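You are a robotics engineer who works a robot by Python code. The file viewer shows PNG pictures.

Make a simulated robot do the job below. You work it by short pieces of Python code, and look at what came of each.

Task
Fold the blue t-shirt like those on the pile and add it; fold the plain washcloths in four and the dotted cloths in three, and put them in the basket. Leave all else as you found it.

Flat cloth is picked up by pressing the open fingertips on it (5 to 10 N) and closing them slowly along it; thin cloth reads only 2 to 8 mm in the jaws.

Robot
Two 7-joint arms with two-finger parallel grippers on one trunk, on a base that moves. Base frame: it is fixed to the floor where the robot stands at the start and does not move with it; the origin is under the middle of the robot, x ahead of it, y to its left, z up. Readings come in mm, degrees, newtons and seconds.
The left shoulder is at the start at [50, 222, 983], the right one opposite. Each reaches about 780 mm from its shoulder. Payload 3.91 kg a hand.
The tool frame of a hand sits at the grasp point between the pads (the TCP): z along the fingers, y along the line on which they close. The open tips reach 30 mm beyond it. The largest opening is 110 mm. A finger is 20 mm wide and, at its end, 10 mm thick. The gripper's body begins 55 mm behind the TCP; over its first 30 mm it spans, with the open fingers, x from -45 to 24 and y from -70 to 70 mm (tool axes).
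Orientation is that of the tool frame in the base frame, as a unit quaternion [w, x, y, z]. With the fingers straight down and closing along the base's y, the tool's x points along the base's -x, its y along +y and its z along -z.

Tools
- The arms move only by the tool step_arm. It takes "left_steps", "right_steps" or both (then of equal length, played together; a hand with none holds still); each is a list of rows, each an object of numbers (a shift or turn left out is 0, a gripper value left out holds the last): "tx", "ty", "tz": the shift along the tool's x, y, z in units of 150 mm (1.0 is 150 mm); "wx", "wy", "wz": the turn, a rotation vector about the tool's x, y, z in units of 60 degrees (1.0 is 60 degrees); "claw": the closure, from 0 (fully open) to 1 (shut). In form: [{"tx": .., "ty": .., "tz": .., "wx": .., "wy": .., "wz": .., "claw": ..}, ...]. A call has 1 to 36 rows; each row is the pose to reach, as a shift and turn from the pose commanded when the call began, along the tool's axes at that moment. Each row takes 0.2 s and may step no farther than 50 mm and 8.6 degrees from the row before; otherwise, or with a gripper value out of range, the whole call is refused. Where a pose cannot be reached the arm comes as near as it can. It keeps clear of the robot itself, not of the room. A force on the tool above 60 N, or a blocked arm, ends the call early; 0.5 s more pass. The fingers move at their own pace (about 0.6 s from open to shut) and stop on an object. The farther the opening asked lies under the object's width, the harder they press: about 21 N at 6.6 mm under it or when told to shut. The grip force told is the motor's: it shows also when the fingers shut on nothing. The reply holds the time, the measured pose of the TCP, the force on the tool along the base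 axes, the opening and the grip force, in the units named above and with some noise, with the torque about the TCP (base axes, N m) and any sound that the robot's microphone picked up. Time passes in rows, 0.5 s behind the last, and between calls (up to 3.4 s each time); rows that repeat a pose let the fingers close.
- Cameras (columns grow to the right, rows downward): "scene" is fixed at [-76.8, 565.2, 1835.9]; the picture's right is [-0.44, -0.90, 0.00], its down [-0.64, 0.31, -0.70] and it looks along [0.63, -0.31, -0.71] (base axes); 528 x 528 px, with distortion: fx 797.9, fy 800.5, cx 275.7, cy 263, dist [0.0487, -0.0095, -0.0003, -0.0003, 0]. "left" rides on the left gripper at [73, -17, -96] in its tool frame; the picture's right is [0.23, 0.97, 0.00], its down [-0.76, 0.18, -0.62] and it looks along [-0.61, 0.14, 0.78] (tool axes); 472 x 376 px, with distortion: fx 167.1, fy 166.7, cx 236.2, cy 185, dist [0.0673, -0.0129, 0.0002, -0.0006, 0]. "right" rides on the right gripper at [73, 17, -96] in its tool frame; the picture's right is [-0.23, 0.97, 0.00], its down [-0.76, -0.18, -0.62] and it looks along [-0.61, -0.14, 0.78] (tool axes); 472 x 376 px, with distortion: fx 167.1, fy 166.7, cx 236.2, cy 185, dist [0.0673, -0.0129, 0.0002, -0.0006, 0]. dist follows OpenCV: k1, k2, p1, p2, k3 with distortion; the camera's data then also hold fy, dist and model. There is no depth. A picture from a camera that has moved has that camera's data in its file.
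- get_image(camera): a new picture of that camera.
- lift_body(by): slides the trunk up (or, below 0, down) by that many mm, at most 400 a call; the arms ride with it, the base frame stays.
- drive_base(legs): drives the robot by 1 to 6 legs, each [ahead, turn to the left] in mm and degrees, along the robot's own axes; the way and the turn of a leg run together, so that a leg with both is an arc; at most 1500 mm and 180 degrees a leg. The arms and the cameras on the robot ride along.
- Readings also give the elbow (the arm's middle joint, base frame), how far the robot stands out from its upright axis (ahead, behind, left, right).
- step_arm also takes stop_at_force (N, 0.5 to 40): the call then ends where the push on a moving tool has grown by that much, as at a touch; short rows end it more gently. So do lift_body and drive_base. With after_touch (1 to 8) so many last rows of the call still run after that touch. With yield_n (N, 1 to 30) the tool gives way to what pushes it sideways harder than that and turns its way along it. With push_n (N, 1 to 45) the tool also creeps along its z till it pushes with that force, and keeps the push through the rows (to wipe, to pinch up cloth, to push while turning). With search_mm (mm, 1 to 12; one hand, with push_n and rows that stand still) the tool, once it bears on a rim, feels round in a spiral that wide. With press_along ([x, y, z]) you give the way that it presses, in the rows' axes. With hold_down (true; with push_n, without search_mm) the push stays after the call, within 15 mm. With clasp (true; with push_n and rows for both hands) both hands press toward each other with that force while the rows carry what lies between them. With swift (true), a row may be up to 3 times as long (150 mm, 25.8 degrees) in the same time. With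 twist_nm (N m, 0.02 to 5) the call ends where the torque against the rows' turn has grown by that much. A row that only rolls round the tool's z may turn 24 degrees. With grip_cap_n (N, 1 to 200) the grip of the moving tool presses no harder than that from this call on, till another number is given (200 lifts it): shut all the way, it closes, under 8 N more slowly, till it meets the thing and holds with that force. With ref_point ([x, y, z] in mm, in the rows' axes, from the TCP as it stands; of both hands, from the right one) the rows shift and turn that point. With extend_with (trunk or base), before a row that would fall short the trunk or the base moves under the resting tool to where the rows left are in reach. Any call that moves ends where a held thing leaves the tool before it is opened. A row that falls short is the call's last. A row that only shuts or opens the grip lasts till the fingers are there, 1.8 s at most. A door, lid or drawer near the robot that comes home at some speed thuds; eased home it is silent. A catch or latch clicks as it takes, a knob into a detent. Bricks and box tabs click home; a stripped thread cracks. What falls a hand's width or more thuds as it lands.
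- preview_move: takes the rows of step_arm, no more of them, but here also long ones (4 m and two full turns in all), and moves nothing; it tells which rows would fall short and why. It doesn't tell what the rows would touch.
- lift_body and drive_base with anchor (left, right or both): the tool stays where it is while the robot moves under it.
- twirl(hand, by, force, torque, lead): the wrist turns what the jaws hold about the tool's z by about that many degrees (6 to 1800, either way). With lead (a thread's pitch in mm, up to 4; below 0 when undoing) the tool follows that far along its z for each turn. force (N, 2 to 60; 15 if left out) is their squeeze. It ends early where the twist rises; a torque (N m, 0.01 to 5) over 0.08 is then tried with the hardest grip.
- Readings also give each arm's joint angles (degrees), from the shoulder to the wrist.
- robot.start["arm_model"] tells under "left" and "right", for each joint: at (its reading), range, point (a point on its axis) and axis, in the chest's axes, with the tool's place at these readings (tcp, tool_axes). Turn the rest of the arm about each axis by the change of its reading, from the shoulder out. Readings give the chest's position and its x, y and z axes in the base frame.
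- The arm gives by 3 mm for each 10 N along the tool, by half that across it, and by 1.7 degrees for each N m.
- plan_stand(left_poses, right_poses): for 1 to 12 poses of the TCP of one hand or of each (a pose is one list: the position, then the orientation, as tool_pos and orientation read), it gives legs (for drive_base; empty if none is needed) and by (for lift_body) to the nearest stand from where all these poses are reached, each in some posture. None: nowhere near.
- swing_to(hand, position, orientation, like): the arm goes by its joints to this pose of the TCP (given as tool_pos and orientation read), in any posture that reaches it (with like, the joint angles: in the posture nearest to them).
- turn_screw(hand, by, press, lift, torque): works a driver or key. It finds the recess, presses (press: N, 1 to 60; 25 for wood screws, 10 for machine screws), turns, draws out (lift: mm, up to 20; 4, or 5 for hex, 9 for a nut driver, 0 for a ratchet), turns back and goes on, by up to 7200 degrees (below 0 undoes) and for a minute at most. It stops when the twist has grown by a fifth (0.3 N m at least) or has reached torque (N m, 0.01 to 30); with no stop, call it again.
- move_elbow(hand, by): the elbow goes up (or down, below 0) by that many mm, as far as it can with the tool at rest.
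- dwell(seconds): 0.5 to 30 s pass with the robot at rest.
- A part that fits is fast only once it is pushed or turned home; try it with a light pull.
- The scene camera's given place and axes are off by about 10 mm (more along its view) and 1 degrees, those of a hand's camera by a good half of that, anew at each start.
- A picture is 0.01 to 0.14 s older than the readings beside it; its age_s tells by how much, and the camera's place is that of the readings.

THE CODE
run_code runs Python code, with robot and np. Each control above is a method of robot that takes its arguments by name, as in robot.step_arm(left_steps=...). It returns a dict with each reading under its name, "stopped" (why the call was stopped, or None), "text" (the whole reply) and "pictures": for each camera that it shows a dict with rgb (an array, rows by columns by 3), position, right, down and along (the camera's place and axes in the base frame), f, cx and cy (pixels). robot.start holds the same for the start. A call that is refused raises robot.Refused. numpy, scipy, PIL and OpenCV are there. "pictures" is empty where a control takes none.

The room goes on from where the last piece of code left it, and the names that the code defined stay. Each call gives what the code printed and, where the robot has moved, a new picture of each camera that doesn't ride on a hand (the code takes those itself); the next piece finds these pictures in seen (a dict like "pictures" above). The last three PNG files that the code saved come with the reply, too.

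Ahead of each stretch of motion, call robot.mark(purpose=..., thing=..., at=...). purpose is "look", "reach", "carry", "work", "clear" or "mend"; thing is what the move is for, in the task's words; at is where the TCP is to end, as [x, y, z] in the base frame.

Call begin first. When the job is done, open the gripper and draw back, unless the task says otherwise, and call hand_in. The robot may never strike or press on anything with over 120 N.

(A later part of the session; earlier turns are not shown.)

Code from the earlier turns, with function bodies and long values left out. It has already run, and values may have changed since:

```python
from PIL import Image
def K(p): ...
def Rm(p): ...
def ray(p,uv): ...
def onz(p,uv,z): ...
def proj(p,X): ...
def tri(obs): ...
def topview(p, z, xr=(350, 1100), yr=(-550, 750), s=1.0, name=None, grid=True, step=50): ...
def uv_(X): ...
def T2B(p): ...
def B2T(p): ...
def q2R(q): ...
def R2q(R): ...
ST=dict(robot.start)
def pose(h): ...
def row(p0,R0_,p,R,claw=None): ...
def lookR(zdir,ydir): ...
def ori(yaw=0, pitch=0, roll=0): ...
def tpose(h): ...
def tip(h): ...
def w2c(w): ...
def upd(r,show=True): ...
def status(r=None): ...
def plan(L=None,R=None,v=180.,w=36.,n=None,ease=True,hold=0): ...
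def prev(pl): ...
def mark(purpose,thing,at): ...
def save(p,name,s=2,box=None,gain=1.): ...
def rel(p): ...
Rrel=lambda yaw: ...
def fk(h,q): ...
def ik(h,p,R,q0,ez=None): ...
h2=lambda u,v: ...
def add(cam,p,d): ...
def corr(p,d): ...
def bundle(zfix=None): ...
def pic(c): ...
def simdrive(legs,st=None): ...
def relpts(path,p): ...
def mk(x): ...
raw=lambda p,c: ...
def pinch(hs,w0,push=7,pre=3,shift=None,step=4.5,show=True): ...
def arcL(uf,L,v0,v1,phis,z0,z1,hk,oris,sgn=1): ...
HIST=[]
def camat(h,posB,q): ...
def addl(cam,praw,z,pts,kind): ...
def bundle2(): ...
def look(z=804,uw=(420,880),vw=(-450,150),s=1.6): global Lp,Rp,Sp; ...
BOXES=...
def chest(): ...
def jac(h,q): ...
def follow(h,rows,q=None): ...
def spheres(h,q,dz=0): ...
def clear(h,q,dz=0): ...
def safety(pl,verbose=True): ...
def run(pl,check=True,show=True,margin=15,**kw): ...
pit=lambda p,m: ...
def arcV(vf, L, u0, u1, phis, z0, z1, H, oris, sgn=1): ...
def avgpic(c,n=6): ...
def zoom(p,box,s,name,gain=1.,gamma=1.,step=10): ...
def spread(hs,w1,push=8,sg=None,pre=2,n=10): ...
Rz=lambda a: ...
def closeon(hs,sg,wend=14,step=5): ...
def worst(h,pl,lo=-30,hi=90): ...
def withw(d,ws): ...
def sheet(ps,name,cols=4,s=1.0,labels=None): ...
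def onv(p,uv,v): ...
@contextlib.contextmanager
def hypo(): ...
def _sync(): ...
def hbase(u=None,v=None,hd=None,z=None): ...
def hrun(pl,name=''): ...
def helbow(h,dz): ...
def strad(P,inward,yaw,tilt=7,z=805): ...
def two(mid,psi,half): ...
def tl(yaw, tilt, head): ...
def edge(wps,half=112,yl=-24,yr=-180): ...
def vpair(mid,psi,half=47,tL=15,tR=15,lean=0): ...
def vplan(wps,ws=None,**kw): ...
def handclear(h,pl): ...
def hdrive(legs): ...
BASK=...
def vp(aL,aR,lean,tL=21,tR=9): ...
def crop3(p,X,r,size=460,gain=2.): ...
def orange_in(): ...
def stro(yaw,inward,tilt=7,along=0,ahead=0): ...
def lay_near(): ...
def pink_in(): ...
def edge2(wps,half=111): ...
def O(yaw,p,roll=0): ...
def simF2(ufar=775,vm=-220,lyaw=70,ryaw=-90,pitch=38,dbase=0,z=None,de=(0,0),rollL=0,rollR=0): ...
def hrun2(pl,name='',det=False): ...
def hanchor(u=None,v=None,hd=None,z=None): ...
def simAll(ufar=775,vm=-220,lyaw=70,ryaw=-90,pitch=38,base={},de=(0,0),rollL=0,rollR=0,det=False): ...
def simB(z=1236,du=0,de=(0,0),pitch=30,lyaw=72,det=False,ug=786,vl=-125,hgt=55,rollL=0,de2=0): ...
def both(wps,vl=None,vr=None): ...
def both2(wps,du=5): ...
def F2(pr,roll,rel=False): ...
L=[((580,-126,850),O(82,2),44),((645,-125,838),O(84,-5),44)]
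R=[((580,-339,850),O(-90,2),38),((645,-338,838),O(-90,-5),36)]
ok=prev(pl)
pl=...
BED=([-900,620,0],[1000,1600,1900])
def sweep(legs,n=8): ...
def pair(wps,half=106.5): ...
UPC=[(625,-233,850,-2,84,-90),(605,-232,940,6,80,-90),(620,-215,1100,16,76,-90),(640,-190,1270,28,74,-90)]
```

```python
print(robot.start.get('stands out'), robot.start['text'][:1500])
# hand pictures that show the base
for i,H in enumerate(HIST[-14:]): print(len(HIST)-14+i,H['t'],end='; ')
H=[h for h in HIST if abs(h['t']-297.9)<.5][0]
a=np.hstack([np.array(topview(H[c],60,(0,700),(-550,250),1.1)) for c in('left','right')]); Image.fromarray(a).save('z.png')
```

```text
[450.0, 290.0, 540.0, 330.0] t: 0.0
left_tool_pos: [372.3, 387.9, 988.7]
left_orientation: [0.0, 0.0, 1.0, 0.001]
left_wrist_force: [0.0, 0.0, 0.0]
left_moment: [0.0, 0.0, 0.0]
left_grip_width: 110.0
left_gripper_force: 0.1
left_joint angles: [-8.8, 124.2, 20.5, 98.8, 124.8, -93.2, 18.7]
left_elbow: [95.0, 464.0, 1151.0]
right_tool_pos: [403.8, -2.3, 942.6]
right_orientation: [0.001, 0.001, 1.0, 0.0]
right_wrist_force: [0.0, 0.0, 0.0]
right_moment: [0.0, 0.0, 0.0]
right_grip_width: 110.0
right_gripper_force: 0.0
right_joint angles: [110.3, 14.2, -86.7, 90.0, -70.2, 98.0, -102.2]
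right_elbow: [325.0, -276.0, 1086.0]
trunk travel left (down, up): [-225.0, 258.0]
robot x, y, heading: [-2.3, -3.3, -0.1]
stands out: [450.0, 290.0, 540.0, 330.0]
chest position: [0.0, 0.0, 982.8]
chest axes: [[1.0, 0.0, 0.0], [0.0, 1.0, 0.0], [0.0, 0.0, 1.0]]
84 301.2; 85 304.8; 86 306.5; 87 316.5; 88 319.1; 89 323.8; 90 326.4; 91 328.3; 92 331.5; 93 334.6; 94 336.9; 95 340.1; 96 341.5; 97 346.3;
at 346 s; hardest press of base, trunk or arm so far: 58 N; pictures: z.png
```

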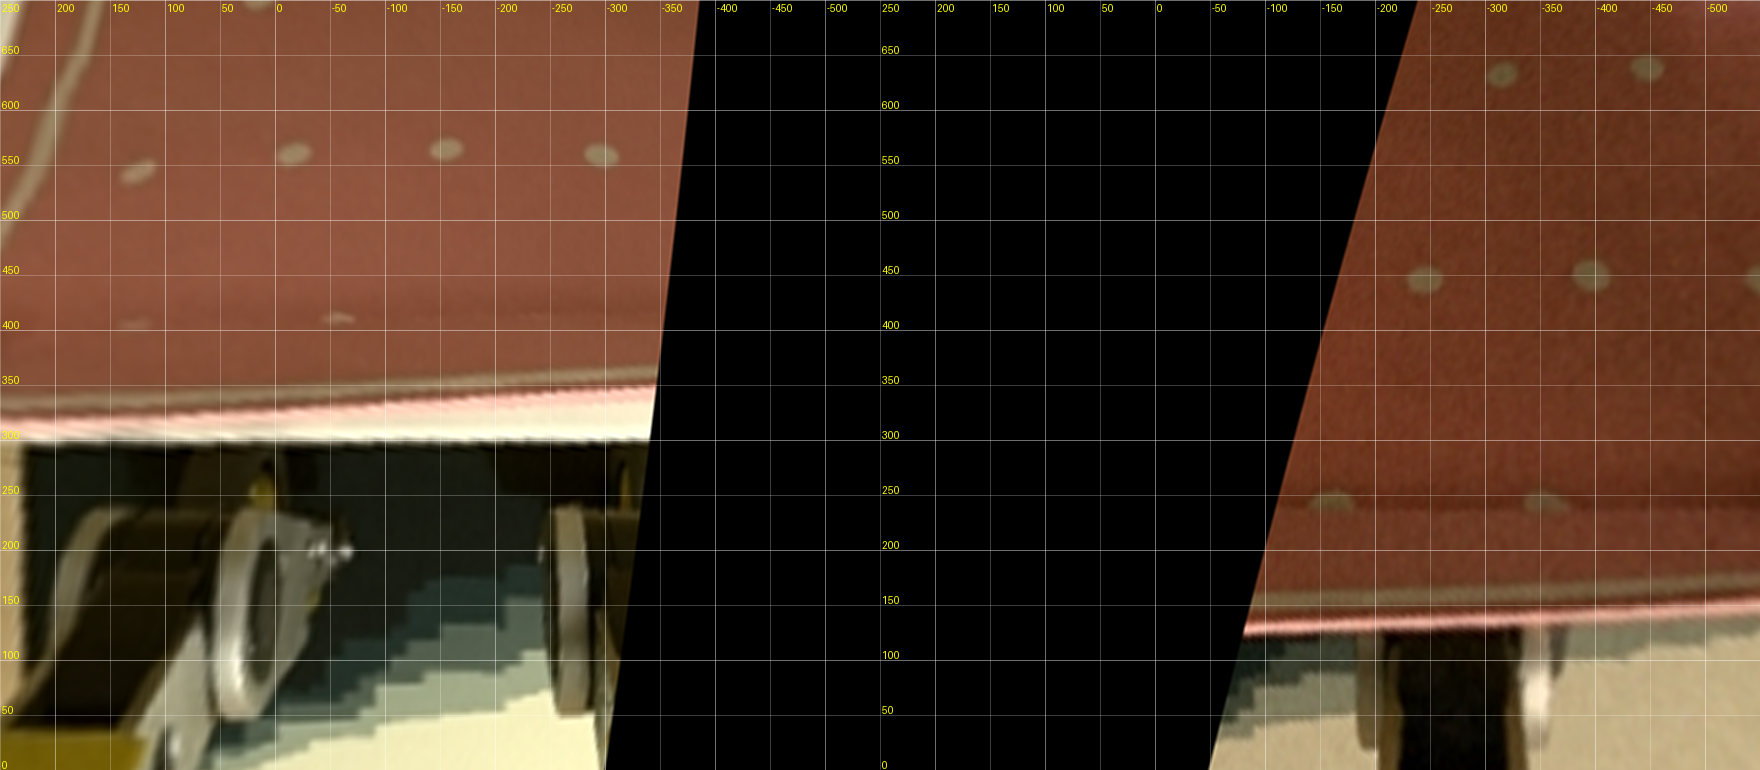

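```python
BOXES['bed']=BED
from scipy.optimize import minimize
def solve_legs(tgt,x0=(-130,55,260,130)):
    def mk(x): return [[x[0],x[1]],[x[2],0],[x[3],tgt[2]-x[1]-simdrive([])[0][2]]]
    def f(x):
        P=simdrive(mk(x)); h=np.radians(P[:,2]); ex=P[:,0]+190*abs(np.sin(h))+85*np.cos(h)-445
        return 10*np.sum((P[-1,:2]-tgt[:2])**2)+20*np.maximum(ex,0).max()**2+abs(x[0])+abs(x[2])+abs(x[3])+4*abs(x[1])
    s=minimize(f,x0,method='Nelder-Mead',options=dict(maxiter=3000)); return np.round(mk(s.x),1).tolist()
def hrun3(pl,name):
    out={}
    for k,rows in pl.items():
        h=k.split('_')[0]; qs=follow(h,rows); C=[clear(h,q) for q in qs]
        out[h]={b:int(min(c[0][b][0] for c in C)) for b in('shelf','basketfront','bed')}
    r=hrun2(pl); print(name,r,out,[clear(h,ST[h+'_joint angles'])[1].round() for h in r])
BL=[(660,320,1275,24,80,-90),(725,320,1232,16,82,-90),(775,320,1180,10,84,-90),(808,320,1136,6,84,-90)]
for tgt in((300,110,12),(300,80,14),(300,110,5)):
  with hypo():
    hrun2(plan(**pair([(625,-233,850,-2,84,-90),(600,-232,940,6,80,-90),(595,-225,1100,16,76,-90),(595,-215,1220,26,74,-90)])))
    legs=solve_legs(np.array(tgt)); print(tgt,legs); sweep(legs); print(tip('left').round(),tip('right').round())
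    pl=plan(**pair(BL)); [handclear(h,pl) for h in('left','right')]; hrun3(pl,'lay')
    print([np.round(ST[h+'_joint angles']) for h in('left','right')])
```

```text
(300, 110, 12) [[-9.9, 94.9], [164.0, 0.0], [143.0, -83.0]]
  path [(np.float64(242.0), np.float64(-152.0), np.float64(0.0)), (np.float64(239.0), np.float64(-153.0), np.float64(33.0)), (np.float64(237.0), np.float64(-156.0), np.float64(71.0)), (np.float64(235.0), np.float64(-142.0), np.float64(95.0)), (np.float64(229.0), np.float64(-77.0), np.float64(95.0)), (np.float64(224.0), np.float64(-20.0), np.float64(95.0)), (np.float64(226.0), np.float64(40.0), np.float64(74.0)), (np.float64(251.0), np.float64(83.0), np.float64(45.0)), (np.float64(300.0), np.float64(110.0), np.float64(12.0))] end [300. 110.  12.]
   {'shelf': (74, 'right', 'tip'), 'basketfront': (5, 'right', 'tip'), 'bed': (44, 'left', 'elbow'), 'bfront': (14, 'right', 'tip'), 'bright': (14, 'right', 'tip')}
[ 636.  225. 1220.] [ 680.   17. 1220.]
   left hand to basket {'front': (46, 15), 'left': (53, 15)}
   right hand to basket {'front': (43, 1), 'right': (43, 1)}
lay {'left': (0, 7, 7, 45), 'right': (0, 12, 6, 44)} {'left': {'shelf': 92, 'basketfront': 44, 'bed': -45}, 'right': {'shelf': 92, 'basketfront': 43, 'bed': 307}} [array([ 517.,  528., 1319.]), array([ 678.,  -52., 1320.])]
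[array([ 109.,   32., -100.,   69.,  102.,  -91.,  108.]), array([107.,   7., -93.,  66., -80.,  94., -19.])]
(300, 80, 14) [[-10.0, 97.3], [123.7, 0.0], [153.7, -83.4]]
  path [(np.float64(242.0), np.float64(-152.0), np.float64(0.0)), (np.float64(239.0), np.float64(-153.0), np.float64(34.0)), (np.float64(237.0), np.float64(-156.0), np.float64(73.0)), (np.float64(235.0), np.float64(-147.0), np.float64(97.0)), (np.float64(229.0), np.float64(-97.0), np.float64(97.0)), (np.float64(223.0), np.float64(-55.0), np.float64(97.0)), (np.float64(223.0), np.float64(2.0), np.float64(77.0)), (np.float64(248.0), np.float64(49.0), np.float64(47.0)), (np.float64(300.0), np.float64(80.0), np.float64(14.0))] end [300.  80.  14.]
   {'shelf': (74, 'right', 'tip'), 'basketfront': (7, 'right', 'tip'), 'bed': (75, 'left', 'elbow'), 'bfront': (15, 'right', 'tip'), 'bright': (17, 'right', 'tip')}
[ 632.  207. 1220.] [ 683.    0. 1220.]
   left hand to basket {'front': (46, 16), 'left': (53, 16)}
   right hand to basket {'front': (43, 1), 'right': (43, 1)}
lay {'left': (0, 7, 7, 45), 'right': (0, 12, 6, 44)} {'left': {'shelf': 92, 'basketfront': 44, 'bed': -19}, 'right': {'shelf': 92, 'basketfront': 43, 'bed': 307}} [array([ 508.,  500., 1316.]), array([ 680.,  -53., 1320.])]
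[array([ 108.,   31., -100.,   64.,  102.,  -91.,  103.]), array([107.,   4., -93.,  61., -80.,  94., -18.])]
(300, 110, 5) [[-9.8, 93.2], [183.4, 0.0], [124.9, -88.2]]
  path [(np.float64(242.0), np.float64(-152.0), np.float64(0.0)), (np.float64(239.0), np.float64(-153.0), np.float64(33.0)), (np.float64(237.0), np.float64(-156.0), np.float64(70.0)), (np.float64(235.0), np.float64(-140.0), np.float64(93.0)), (np.float64(231.0), np.float64(-67.0), np.float64(93.0)), (np.float64(227.0), np.float64(-3.0), np.float64(93.0)), (np.float64(230.0), np.float64(55.0), np.float64(71.0)), (np.float64(254.0), np.float64(91.0), np.float64(40.0)), (np.float64(300.0), np.float64(110.0), np.float64(5.0))] end [300. 110.   5.]
   {'shelf': (74, 'right', 'tip'), 'basketfront': (7, 'right', 'tip'), 'bed': (45, 'left', 'elbow'), 'bfront': (15, 'right', 'tip'), 'bright': (23, 'right', 'tip')}
[ 647.  184. 1220.] [ 666.  -28. 1220.]
   left hand to basket {'front': (46, 17), 'left': (53, 17)}
   right hand to basket {'front': (48, 17), 'right': (51, 1)}
lay {'left': (0, 6, 7, 45), 'right': (0, 14, 6, 44)} {'left': {'shelf': 92, 'basketfront': 44, 'bed': -51}, 'right': {'shelf': 92, 'basketfront': 43, 'bed': 307}} [array([ 525.,  547., 1315.]), array([ 647.,  -38., 1318.])]
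[array([ 111.,   44., -101.,   78.,  101.,  -92.,  113.]), array([106.,  -5., -93.,  55., -80.,  94., -25.])]
at 346 s; hardest press of base, trunk or arm so far: 58 N; pictures: none, as the robot has not moved
```

```python
for tgt,de,BL in(((300,100,13),90,[(665,300,1262,18,76,-90),(720,320,1235,14,78,-90),(778,320,1180,10,80,-90),(815,320,1136,6,82,-90)]),
                 ((300,100,13),130,[(665,300,1262,18,76,-90),(720,320,1235,14,78,-90),(778,320,1180,10,80,-90),(815,320,1136,6,82,-90)]),
                 ((290,70,15),60,[(665,300,1262,18,76,-90),(720,320,1235,14,78,-90),(778,320,1180,10,80,-90),(815,320,1136,6,82,-90)])):
  with hypo():
    hrun2(plan(**pair([(625,-233,850,-2,84,-90),(595,-232,940,6,80,-90),(575,-225,1100,16,76,-90),(570,-215,1240,22,72,-90)])))
    print([np.round(ST[h+'_joint angles']) for h in('left','right')],[clear(h,ST[h+'_joint angles'])[1].round() for h in('left','right')])
    helbow('left',de); print(np.round(ST['left_joint angles']),clear('left',ST['left_joint angles'])[1].round())
    legs=solve_legs(np.array(tgt)); print(tgt,legs); sweep(legs); print(tip('left').round(),tip('right').round())
    pl=plan(**pair(BL)); hrun3(pl,'lay')
    print([np.round(ST[h+'_joint angles']) for h in('left','right')]);print()
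```

```text
[array([142.,  25., -95., 118., 118., -84., 162.]), array([124.,  51., -76., 129., -69., 103.,  -9.])] [array([ 463.,  179., 1454.]), array([ 457., -594., 1353.])]
[ 170.   16. -123.  118.  140.  -62.  143.] [ 353.  136. 1520.]
(300, 100, 13) [[-9.8, 95.8], [149.4, 0.0], [147.7, -82.9]]
  path [(np.float64(242.0), np.float64(-152.0), np.float64(0.0)), (np.float64(239.0), np.float64(-153.0), np.float64(34.0)), (np.float64(237.0), np.float64(-156.0), np.float64(72.0)), (np.float64(235.0), np.float64(-144.0), np.float64(96.0)), (np.float64(229.0), np.float64(-84.0), np.float64(96.0)), (np.float64(224.0), np.float64(-32.0), np.float64(96.0)), (np.float64(224.0), np.float64(27.0), np.float64(75.0)), (np.float64(249.0), np.float64(71.0), np.float64(46.0)), (np.float64(300.0), np.float64(100.0), np.float64(13.0))] end [300. 100.  13.]
   {'shelf': (95, 'right', 'tip'), 'basketfront': (30, 'right', 'tip'), 'bfront': (38, 'right', 'tip'), 'bright': (38, 'right', 'tip')}
[ 608.  214. 1240.] [ 657.    8. 1240.]
lay {'left': (0, 0, 1, 50), 'right': (0, 12, 6, 49)} {'left': {'shelf': 92, 'basketfront': 50, 'bed': 27}, 'right': {'shelf': 92, 'basketfront': 48, 'bed': 307}} [array([ 509.,  473., 1389.]), array([ 679.,  -50., 1322.])]
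[array([ 126.,   21., -137.,   64.,  133.,  -75.,   95.]), array([107.,   6., -94.,  63., -79.,  94., -20.])]

[array([142.,  25., -95., 118., 118., -84., 162.]), array([124.,  51., -76., 129., -69., 103.,  -9.])] [array([ 463.,  179., 1454.]), array([ 457., -594., 1353.])]
[ 170.   15. -123.  117.  140.  -62.  143.] [ 353.  131. 1521.]
(300, 100, 13) [[-9.8, 95.8], [149.4, 0.0], [147.7, -82.9]]
  path [(np.float64(242.0), np.float64(-152.0), np.float64(0.0)), (np.float64(239.0), np.float64(-153.0), np.float64(34.0)), (np.float64(237.0), np.float64(-156.0), np.float64(72.0)), (np.float64(235.0), np.float64(-144.0), np.float64(96.0)), (np.float64(229.0), np.float64(-84.0), np.float64(96.0)), (np.float64(224.0), np.float64(-32.0), np.float64(96.0)), (np.float64(224.0), np.float64(27.0), np.float64(75.0)), (np.float64(249.0), np.float64(71.0), np.float64(46.0)), (np.float64(300.0), np.float64(100.0), np.float64(13.0))] end [300. 100.  13.]
   {'shelf': (95, 'right', 'tip'), 'basketfront': (30, 'right', 'tip'), 'bfront': (38, 'right', 'tip'), 'bright': (38, 'right', 'tip')}
[ 612.  211. 1242.] [ 657.    8. 1240.]
lay {'left': (0, 0, 1, 50), 'right': (0, 12, 6, 49)} {'left': {'shelf': 92, 'basketfront': 50, 'bed': 28}, 'right': {'shelf': 92, 'basketfront': 48, 'bed': 307}} [array([ 509.,  473., 1390.]), array([ 679.,  -50., 1322.])]
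[array([ 126.,   21., -137.,   64.,  133.,  -74.,   94.]), array([107.,   6., -94.,  63., -79.,  94., -20.])]

[array([142.,  25., -95., 118., 118., -84., 162.]), array([124.,  51., -76., 129., -69., 103.,  -9.])] [array([ 463.,  179., 1454.]), array([ 457., -594., 1353.])]
[ 167.   18. -120.  118.  136.  -65.  147.] [ 366.  146. 1515.]
(290, 70, 15) [[-9.9, 95.0], [135.7, 0.0], [123.8, -80.1]]
  path [(np.float64(242.0), np.float64(-152.0), np.float64(0.0)), (np.float64(239.0), np.float64(-153.0), np.float64(33.0)), (np.float64(237.0), np.float64(-156.0), np.float64(71.0)), (np.float64(235.0), np.float64(-145.0), np.float64(95.0)), (np.float64(230.0), np.float64(-91.0), np.float64(95.0)), (np.float64(226.0), np.float64(-44.0), np.float64(95.0)), (np.float64(227.0), np.float64(7.0), np.float64(75.0)), (np.float64(248.0), np.float64(45.0), np.float64(47.0)), (np.float64(290.0), np.float64(70.0), np.float64(15.0))] end [290.  70.  15.]
   {'shelf': (95, 'right', 'tip'), 'basketfront': (38, 'right', 'tip'), 'bfront': (44, 'right', 'tip'), 'bright': (46, 'right', 'tip')}
[ 594.  198. 1241.] [ 650.  -10. 1240.]
lay {'left': (0, 2, 1, 50), 'right': (0, 12, 6, 49)} {'left': {'shelf': 92, 'basketfront': 50, 'bed': 45}, 'right': {'shelf': 92, 'basketfront': 48, 'bed': 307}} [array([ 504.,  444., 1368.]), array([ 669.,  -45., 1319.])]
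[array([ 120.,   19., -132.,   54.,  130.,  -79.,   89.]), array([106.,   1., -95.,  54., -80.,  94., -22.])]
at 346 s; hardest press of base, trunk or arm so far: 58 N; pictures: none, as the robot has not moved
```

```python
pl=plan(**pair([(640,-233,835,-4,85,-90),(605,-232,930,4,80,-90),(580,-225,1100,16,76,-90),(570,-215,1240,22,72,-90)],half=107.5),v=170)
ok=prev(pl); print(worst('left',pl))
if ok:
    mark('carry','pink dotted cloth',(815,320,1136))
    run(pl); look(0)
    Image.fromarray(Sp['rgb']).resize((1056,1056),Image.BICUBIC).save('scene.png')
```

```text
rows 15 | every row is in reach
[33, 31, 30, 44, 49, 49, 46, 45, 46, 43, 47, 69, 178, 199, 205]
  left end elbow [ 434.  174. 1476.] q [ 150.   24. -104.  118.  123.  -78.  158.] ['shelf:elbow 46 (row 8)', 'basketfront:elbow 43 (row 10)']
  right end elbow [ 456. -595. 1353.] q [124.  52. -76. 129. -69. 103.  -9.] []
left tip [ 570.  -110.1 1237.8] z [ 0.37  0.01 -0.93] y [-0.88  0.31 -0.35] F [-0.2, 0.5, 0.9] w 3.7 g 20.7 elb [ 406.  160. 1497.] q [158.1, 21.0, -111.6, 117.6, 128.9, -71.4, 153.1]
right tip [ 569.7 -324.3 1238. ] z [ 0.37  0.01 -0.93] y [ 0.93 -0.    0.37] F [-0.9, 1.3, -1.5] w 9.9 g 20.3 elb [ 456. -597. 1350.] q [123.8, 52.1, -75.7, 129.2, -68.8, 103.0, -9.4]
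t 352.0 base [ 243. -150.] 0.2 chest [ 243. -152. 1236.]
{"left joints allow a turn about the tool's z of": [340.0, -20.0], "right joints allow a turn about the tool's z of": [190.0, -160.0], 'hardest press of base, trunk or arm so far': '58 N'}
at 352 s; hardest press of base, trunk or arm so far: 58 N; pictures: scene, hands.png, scene.png
```

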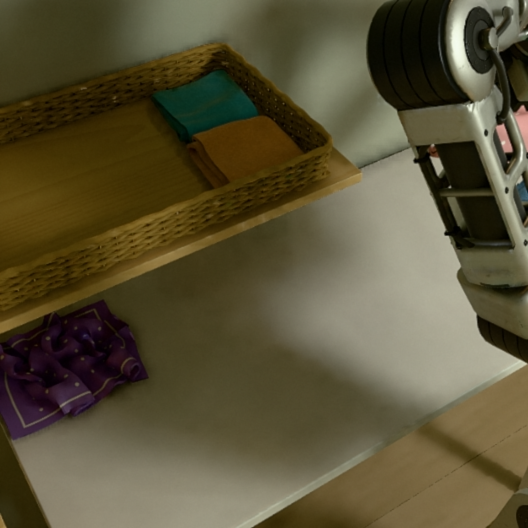

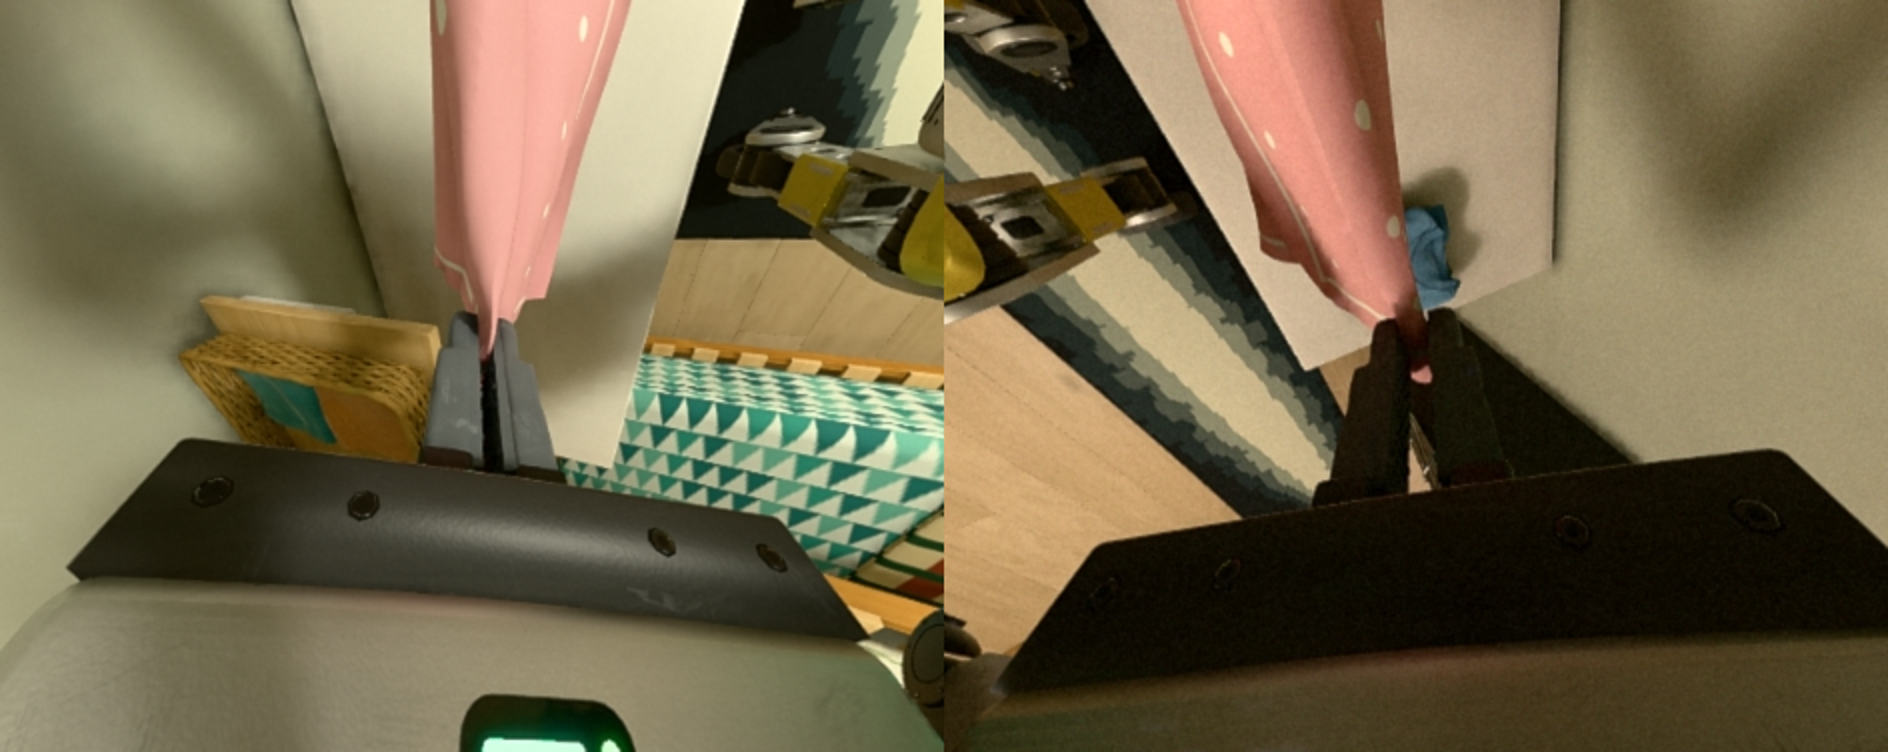

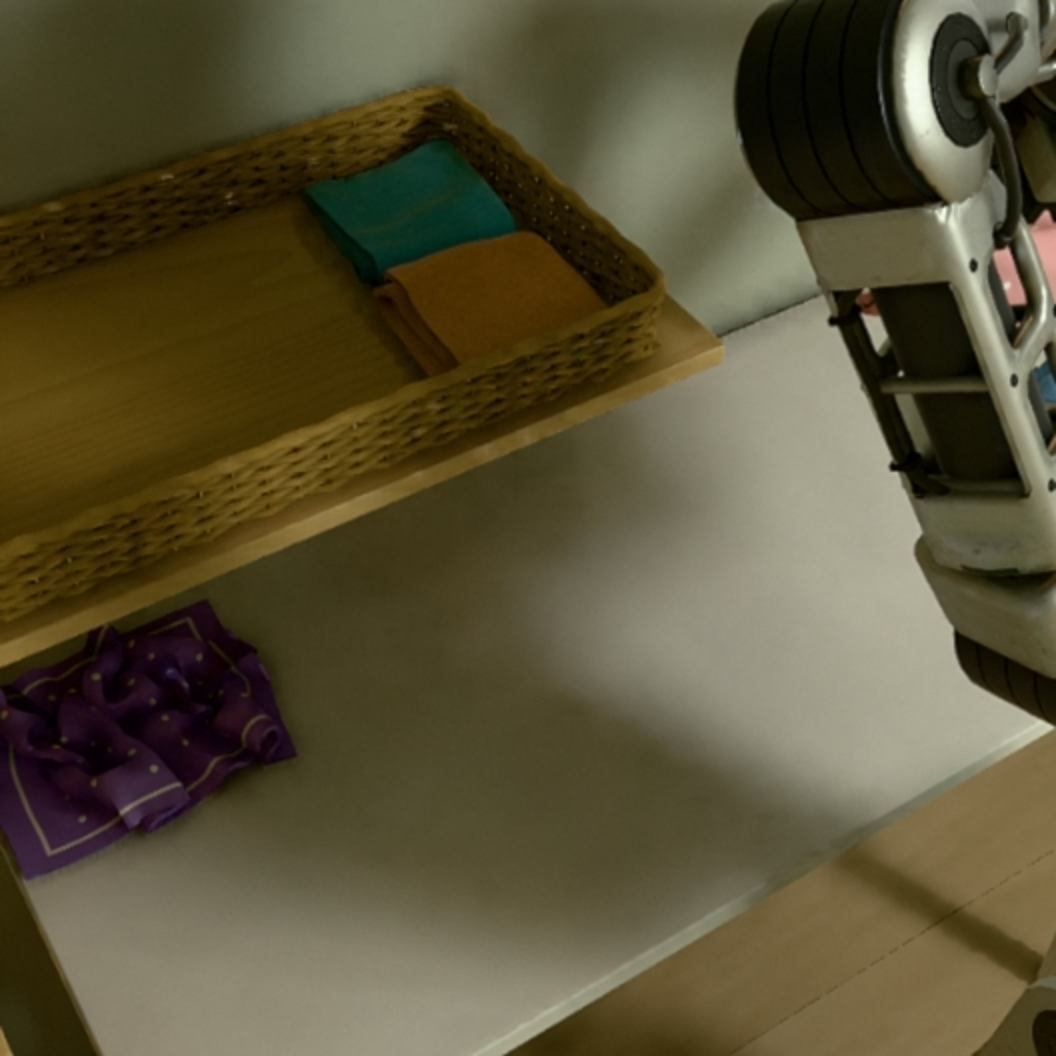

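```python
legs=[[0,92],[135,0],[120,-77]]
BL=[(665,300,1262,18,76,-90),(720,320,1235,14,78,-90),(778,320,1180,10,80,-90),(815,320,1136,6,82,-90)]
P=simdrive(legs); h=np.radians(P[:,2]); print((P[:,0]+190*abs(np.sin(h))+85*np.cos(h)).max())
legs2=solve_legs(np.array((295,82,15))); print(legs2)
for lg in(legs,legs2):
  with hypo():
    sweep(lg); print(tip('left').round(),tip('right').round())
    hrun3(plan(**pair(BL)),'lay')
```

```text
459.21491632208927
[[-11.1, 95.9], [136.4, 0.0], [139.8, -81.0]]
  path [(np.float64(243.0), np.float64(-152.0), np.float64(0.0)), (np.float64(243.0), np.float64(-152.0), np.float64(32.0)), (np.float64(243.0), np.float64(-152.0), np.float64(69.0)), (np.float64(243.0), np.float64(-139.0), np.float64(92.0)), (np.float64(241.0), np.float64(-85.0), np.float64(92.0)), (np.float64(239.0), np.float64(-38.0), np.float64(92.0)), (np.float64(242.0), np.float64(12.0), np.float64(73.0)), (np.float64(263.0), np.float64(48.0), np.float64(46.0)), (np.float64(304.0), np.float64(72.0), np.float64(15.0))] end [304.  72.  15.]
   {'shelf': (92, 'right', 'tip'), 'basketfront': (28, 'right', 'tip'), 'bfront': (36, 'right', 'tip'), 'bright': (39, 'right', 'tip')}
[ 609.  198. 1238.] [ 664.   -9. 1238.]
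lay {'left': (0, 11, 1, 50), 'right': (0, 12, 6, 49)} {'left': {'shelf': 92, 'basketfront': 50, 'bed': 22}, 'right': {'shelf': 92, 'basketfront': 48, 'bed': 307}} [array([ 506.,  468., 1362.]), array([ 686.,  -53., 1321.])]
  path [(np.float64(243.0), np.float64(-152.0), np.float64(0.0)), (np.float64(239.0), np.float64(-153.0), np.float64(34.0)), (np.float64(237.0), np.float64(-157.0), np.float64(72.0)), (np.float64(235.0), np.float64(-146.0), np.float64(96.0)), (np.float64(229.0), np.float64(-92.0), np.float64(96.0)), (np.float64(224.0), np.float64(-44.0), np.float64(96.0)), (np.float64(225.0), np.float64(11.0), np.float64(76.0)), (np.float64(248.0), np.float64(53.0), np.float64(47.0)), (np.float64(295.0), np.float64(82.0), np.float64(15.0))] end [295.  82.  15.]
   {'shelf': (93, 'right', 'tip'), 'basketfront': (31, 'right', 'tip'), 'bfront': (39, 'right', 'tip'), 'bright': (39, 'right', 'tip')}
[ 600.  207. 1238.] [ 655.   -0. 1238.]
lay {'left': (0, 11, 1, 50), 'right': (0, 12, 6, 49)} {'left': {'shelf': 92, 'basketfront': 50, 'bed': 18}, 'right': {'shelf': 92, 'basketfront': 48, 'bed': 307}} [array([ 506.,  468., 1360.]), array([ 678.,  -50., 1320.])]
at 352 s; hardest press of base, trunk or arm so far: 58 N; pictures: none, as the robot has not moved
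```

```python
upd(robot.drive_base(legs=[[-11,96],[133,0],[138,-81]]))
look(1128,(600,1020),(-50,600),1.4)
Image.fromarray(Sp['rgb']).resize((1056,1056),Image.BICUBIC).save('scene.png')
```

```text
left tip [ 589.2  212.2 1238.6] z [ 0.36  0.11 -0.93] y [-0.93  0.05 -0.35] F [0.1, 0.0, 0.5] w 3.6 g 21.0 elb [ 354.  423. 1497.] q [158.1, 21.2, -111.4, 117.8, 128.6, -71.3, 153.2]
right tip [ 650.2    7.3 1237.4] z [ 0.35  0.11 -0.93] y [0.89 0.27 0.37] F [-0.4, 0.9, -0.3] w 10.0 g 20.5 elb [ 621. -287. 1350.] q [123.7, 52.1, -75.7, 129.3, -68.8, 103.0, -9.3]
t 361.4 base [289.  80.] 16.7 chest [ 288.   78. 1236.]
{'hardest press of base, trunk or arm so far': '58 N'}
at 362 s; hardest press of base, trunk or arm so far: 58 N; pictures: scene, hands.png, tops.png, scene.png
```

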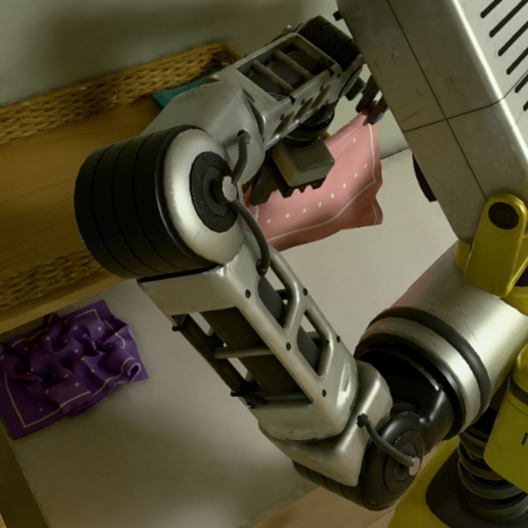

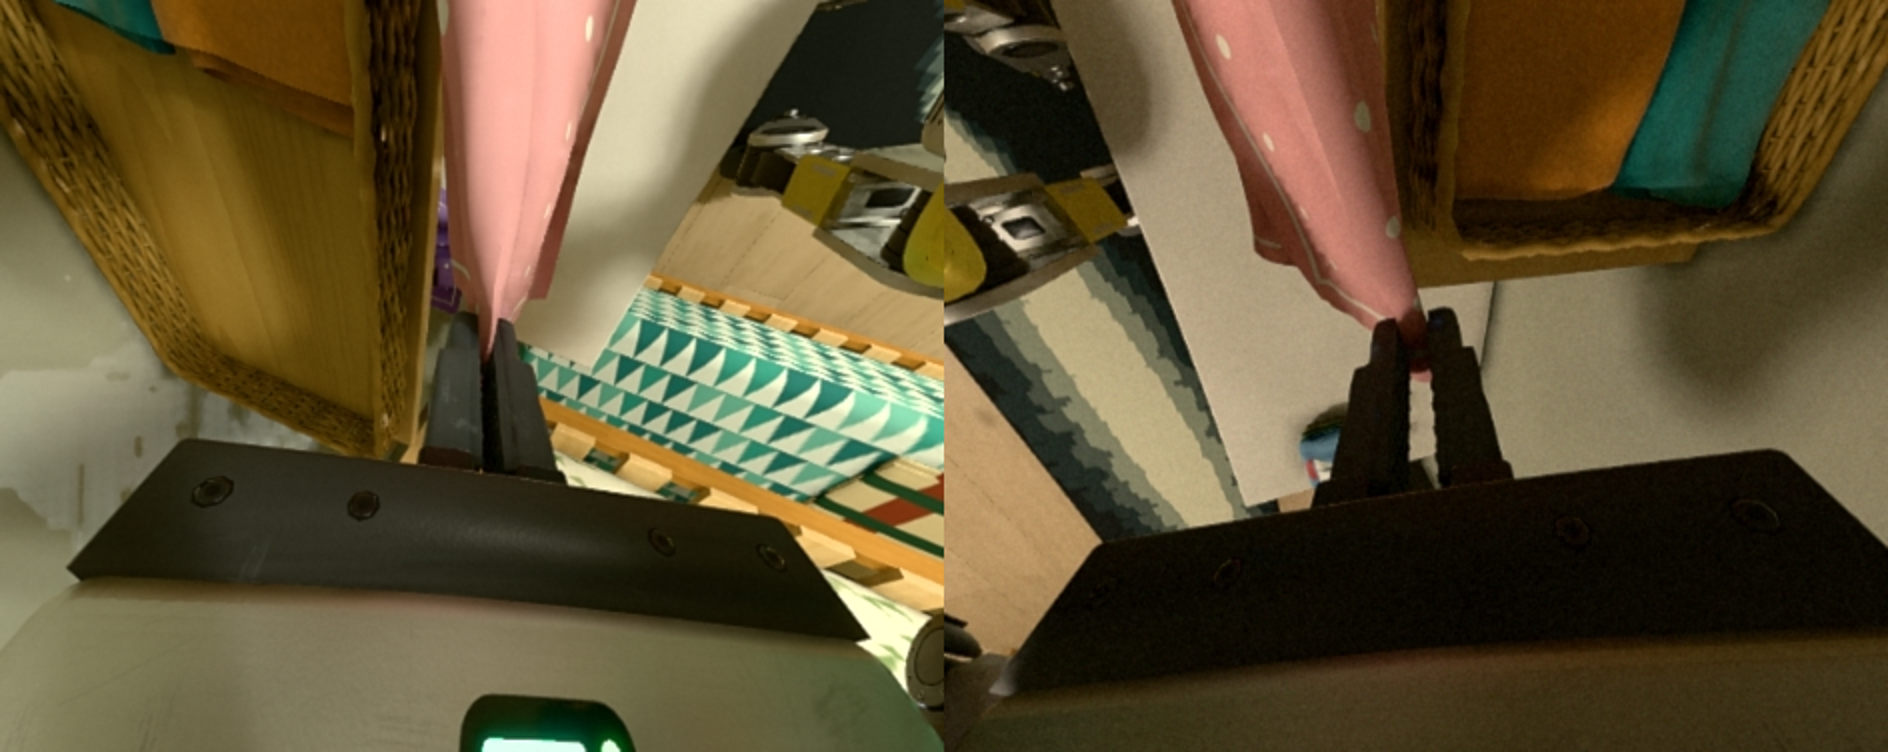

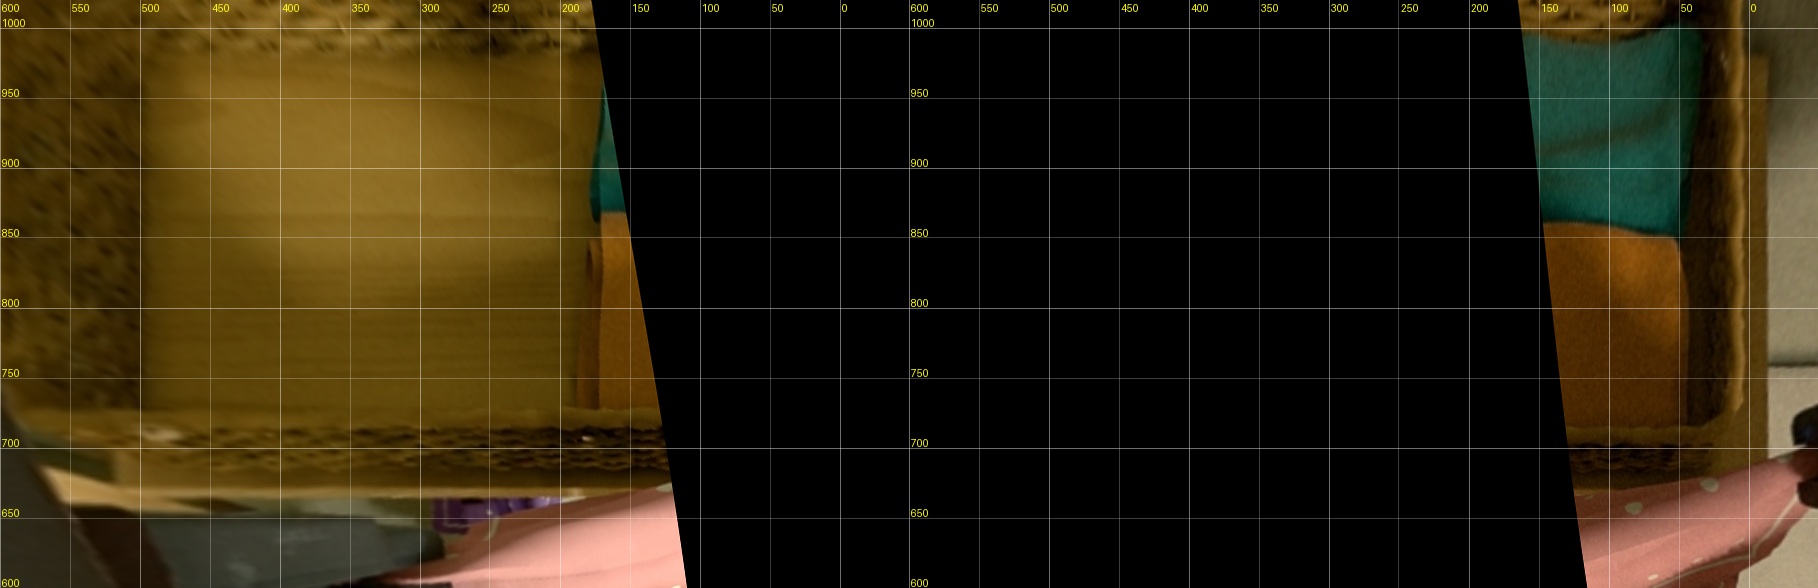

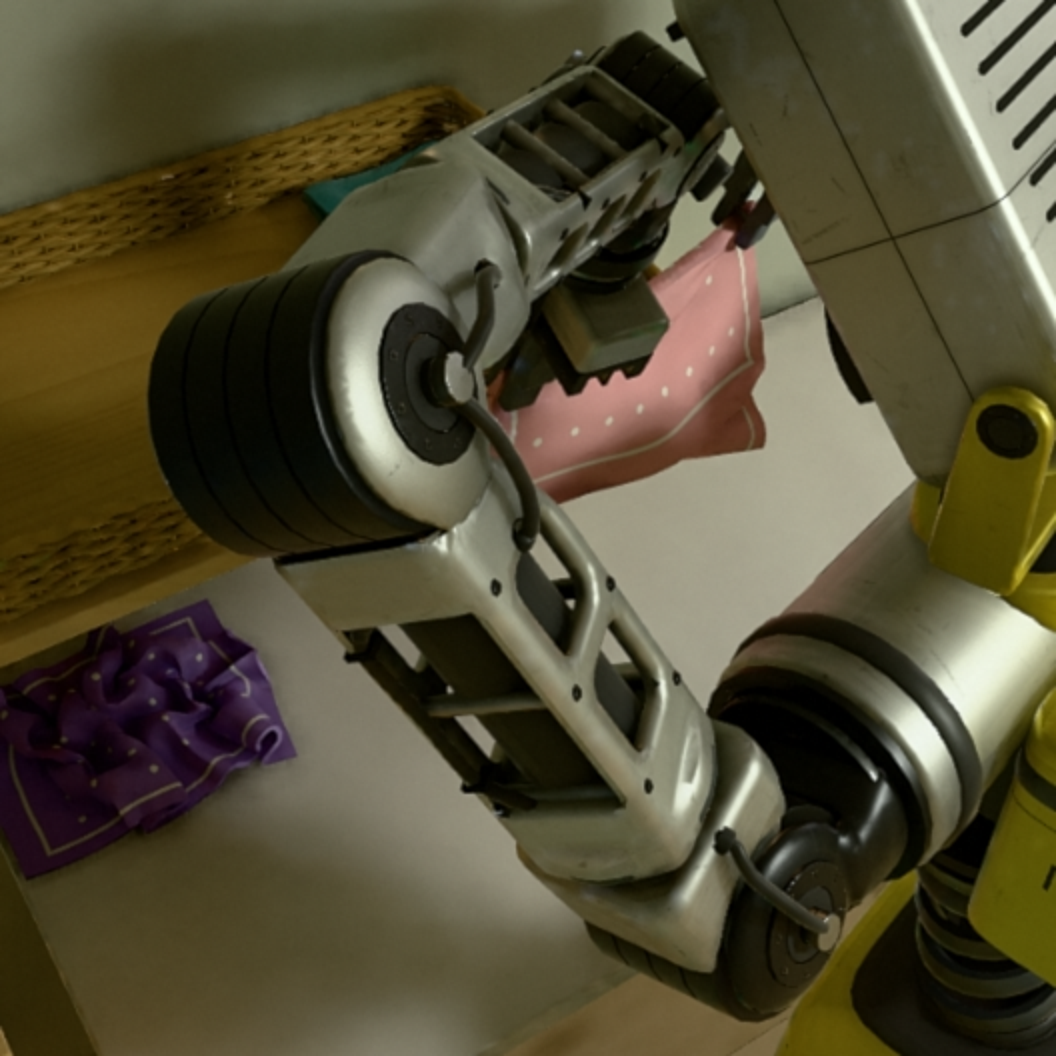

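```python
BASK['left']=([679,495,1120],[1000,515,1181])
Spur=avgpic('scene')
A=[(640,200,1252,20,82,-82),(662,295,1262,17,78,-88),(700,318,1250,15,78,-90)]
B=[(745,320,1215,12,79,-90),(785,320,1172,9,80,-90),(815,320,1137,6,82,-90)]
def pairA():
    L=[((618,306,1252),tl(82,20,8)),((660,402,1262),O(78,17)),((700,425,1250),O(78,15))]
    R=[((650,94,1252),tl(-82,20,8)),((666,188,1262),O(-88,17)),((700,211,1250),O(-90,15))]
    return dict(L=L,R=R)
with hypo():
    hrun3(plan(**pairA()),'A'); pl=plan(**pair(B,half=107)); [handclear(h,pl) for h in('left','right')]; hrun3(pl,'B')
pl=plan(**pairA(),v=150); prev(pl); safety(pl); [handclear(h,pl) for h in('left','right')]
```

```text
A {'left': (0, 12, 1, 136), 'right': (0, 11, 6, 136)} {'left': {'shelf': 200, 'basketfront': 136, 'bed': 29}, 'right': {'shelf': 197, 'basketfront': 135, 'bed': 309}} [array([ 375.,  520., 1416.]), array([ 647.,  -70., 1396.])]
   left hand to basket {'front': (50, 2), 'left': (37, 6)}
   right hand to basket {'front': (51, 2)}
B {'left': (0, 24, 3, 51), 'right': (0, 13, 6, 49)} {'left': {'shelf': 93, 'basketfront': 50, 'bed': 42}, 'right': {'shelf': 93, 'basketfront': 49, 'bed': 308}} [array([ 504.,  451., 1351.]), array([ 678.,  -50., 1319.])]
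rows 10 | every row is in reach
  left end elbow [ 375.  520. 1416.] q [ 141.   39. -121.   87.  121.  -83.  101.] ['bed:elbow 30 (row 8)']
  right end elbow [ 647.  -70. 1396.] q [122.   8. -87.  82. -74. 102.   1.] []
   left hand to basket {}
   right hand to basket {}
at 362 s; hardest press of base, trunk or arm so far: 58 N; pictures: scene
```

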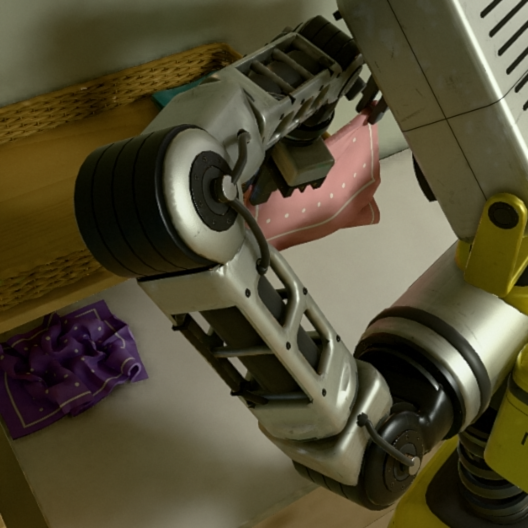

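```python
L=[((615,306,1254),tl(82,20,8)),((655,408,1266),O(78,17)),((705,427,1252),O(78,15))]
R=[((645,94,1254),tl(-82,20,8)),((657,194,1266),O(-88,17)),((705,213,1252),O(-90,15))]
pl=plan(L=L,R=R,v=150)
if prev(pl):
    run(pl,margin=18); look(1128,(600,1020),(100,560),1.8)
```

```text
rows 10 | every row is in reach
  left end elbow [ 378.  517. 1416.] q [ 140.   39. -121.   86.  121.  -83.  100.] ['bed:elbow 27 (row 7)']
  right end elbow [ 646.  -67. 1396.] q [122.   8. -87.  80. -74. 102.   0.] []
left tip [ 705.1  426.9 1251.7] z [ 0.26  0.01 -0.97] y [-0.95  0.21 -0.25] F [-1.0, 1.0, 0.1] w 3.6 g 21.4 elb [ 384.  523. 1406.] q [137.0, 39.9, -116.1, 85.7, 117.7, -85.8, 101.3]
right tip [ 705.2  213.2 1251.9] z [ 0.26  0.   -0.97] y [ 0.97 -0.    0.26] F [0.4, 0.5, 0.4] w 10.0 g 19.9 elb [ 642.  -69. 1404.] q [124.2, 7.8, -89.9, 80.3, -72.4, 100.1, -0.4]
t 364.9 base [289.  80.] 16.7 chest [ 288.   77. 1237.]
{"left joints allow a turn about the tool's z of": [280.0, -80.0], "right joints allow a turn about the tool's z of": [200.0, -170.0], 'hardest press of base, trunk or arm so far': '58 N'}
at 365 s; hardest press of base, trunk or arm so far: 58 N; pictures: scene, hands.png, tops.png
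```

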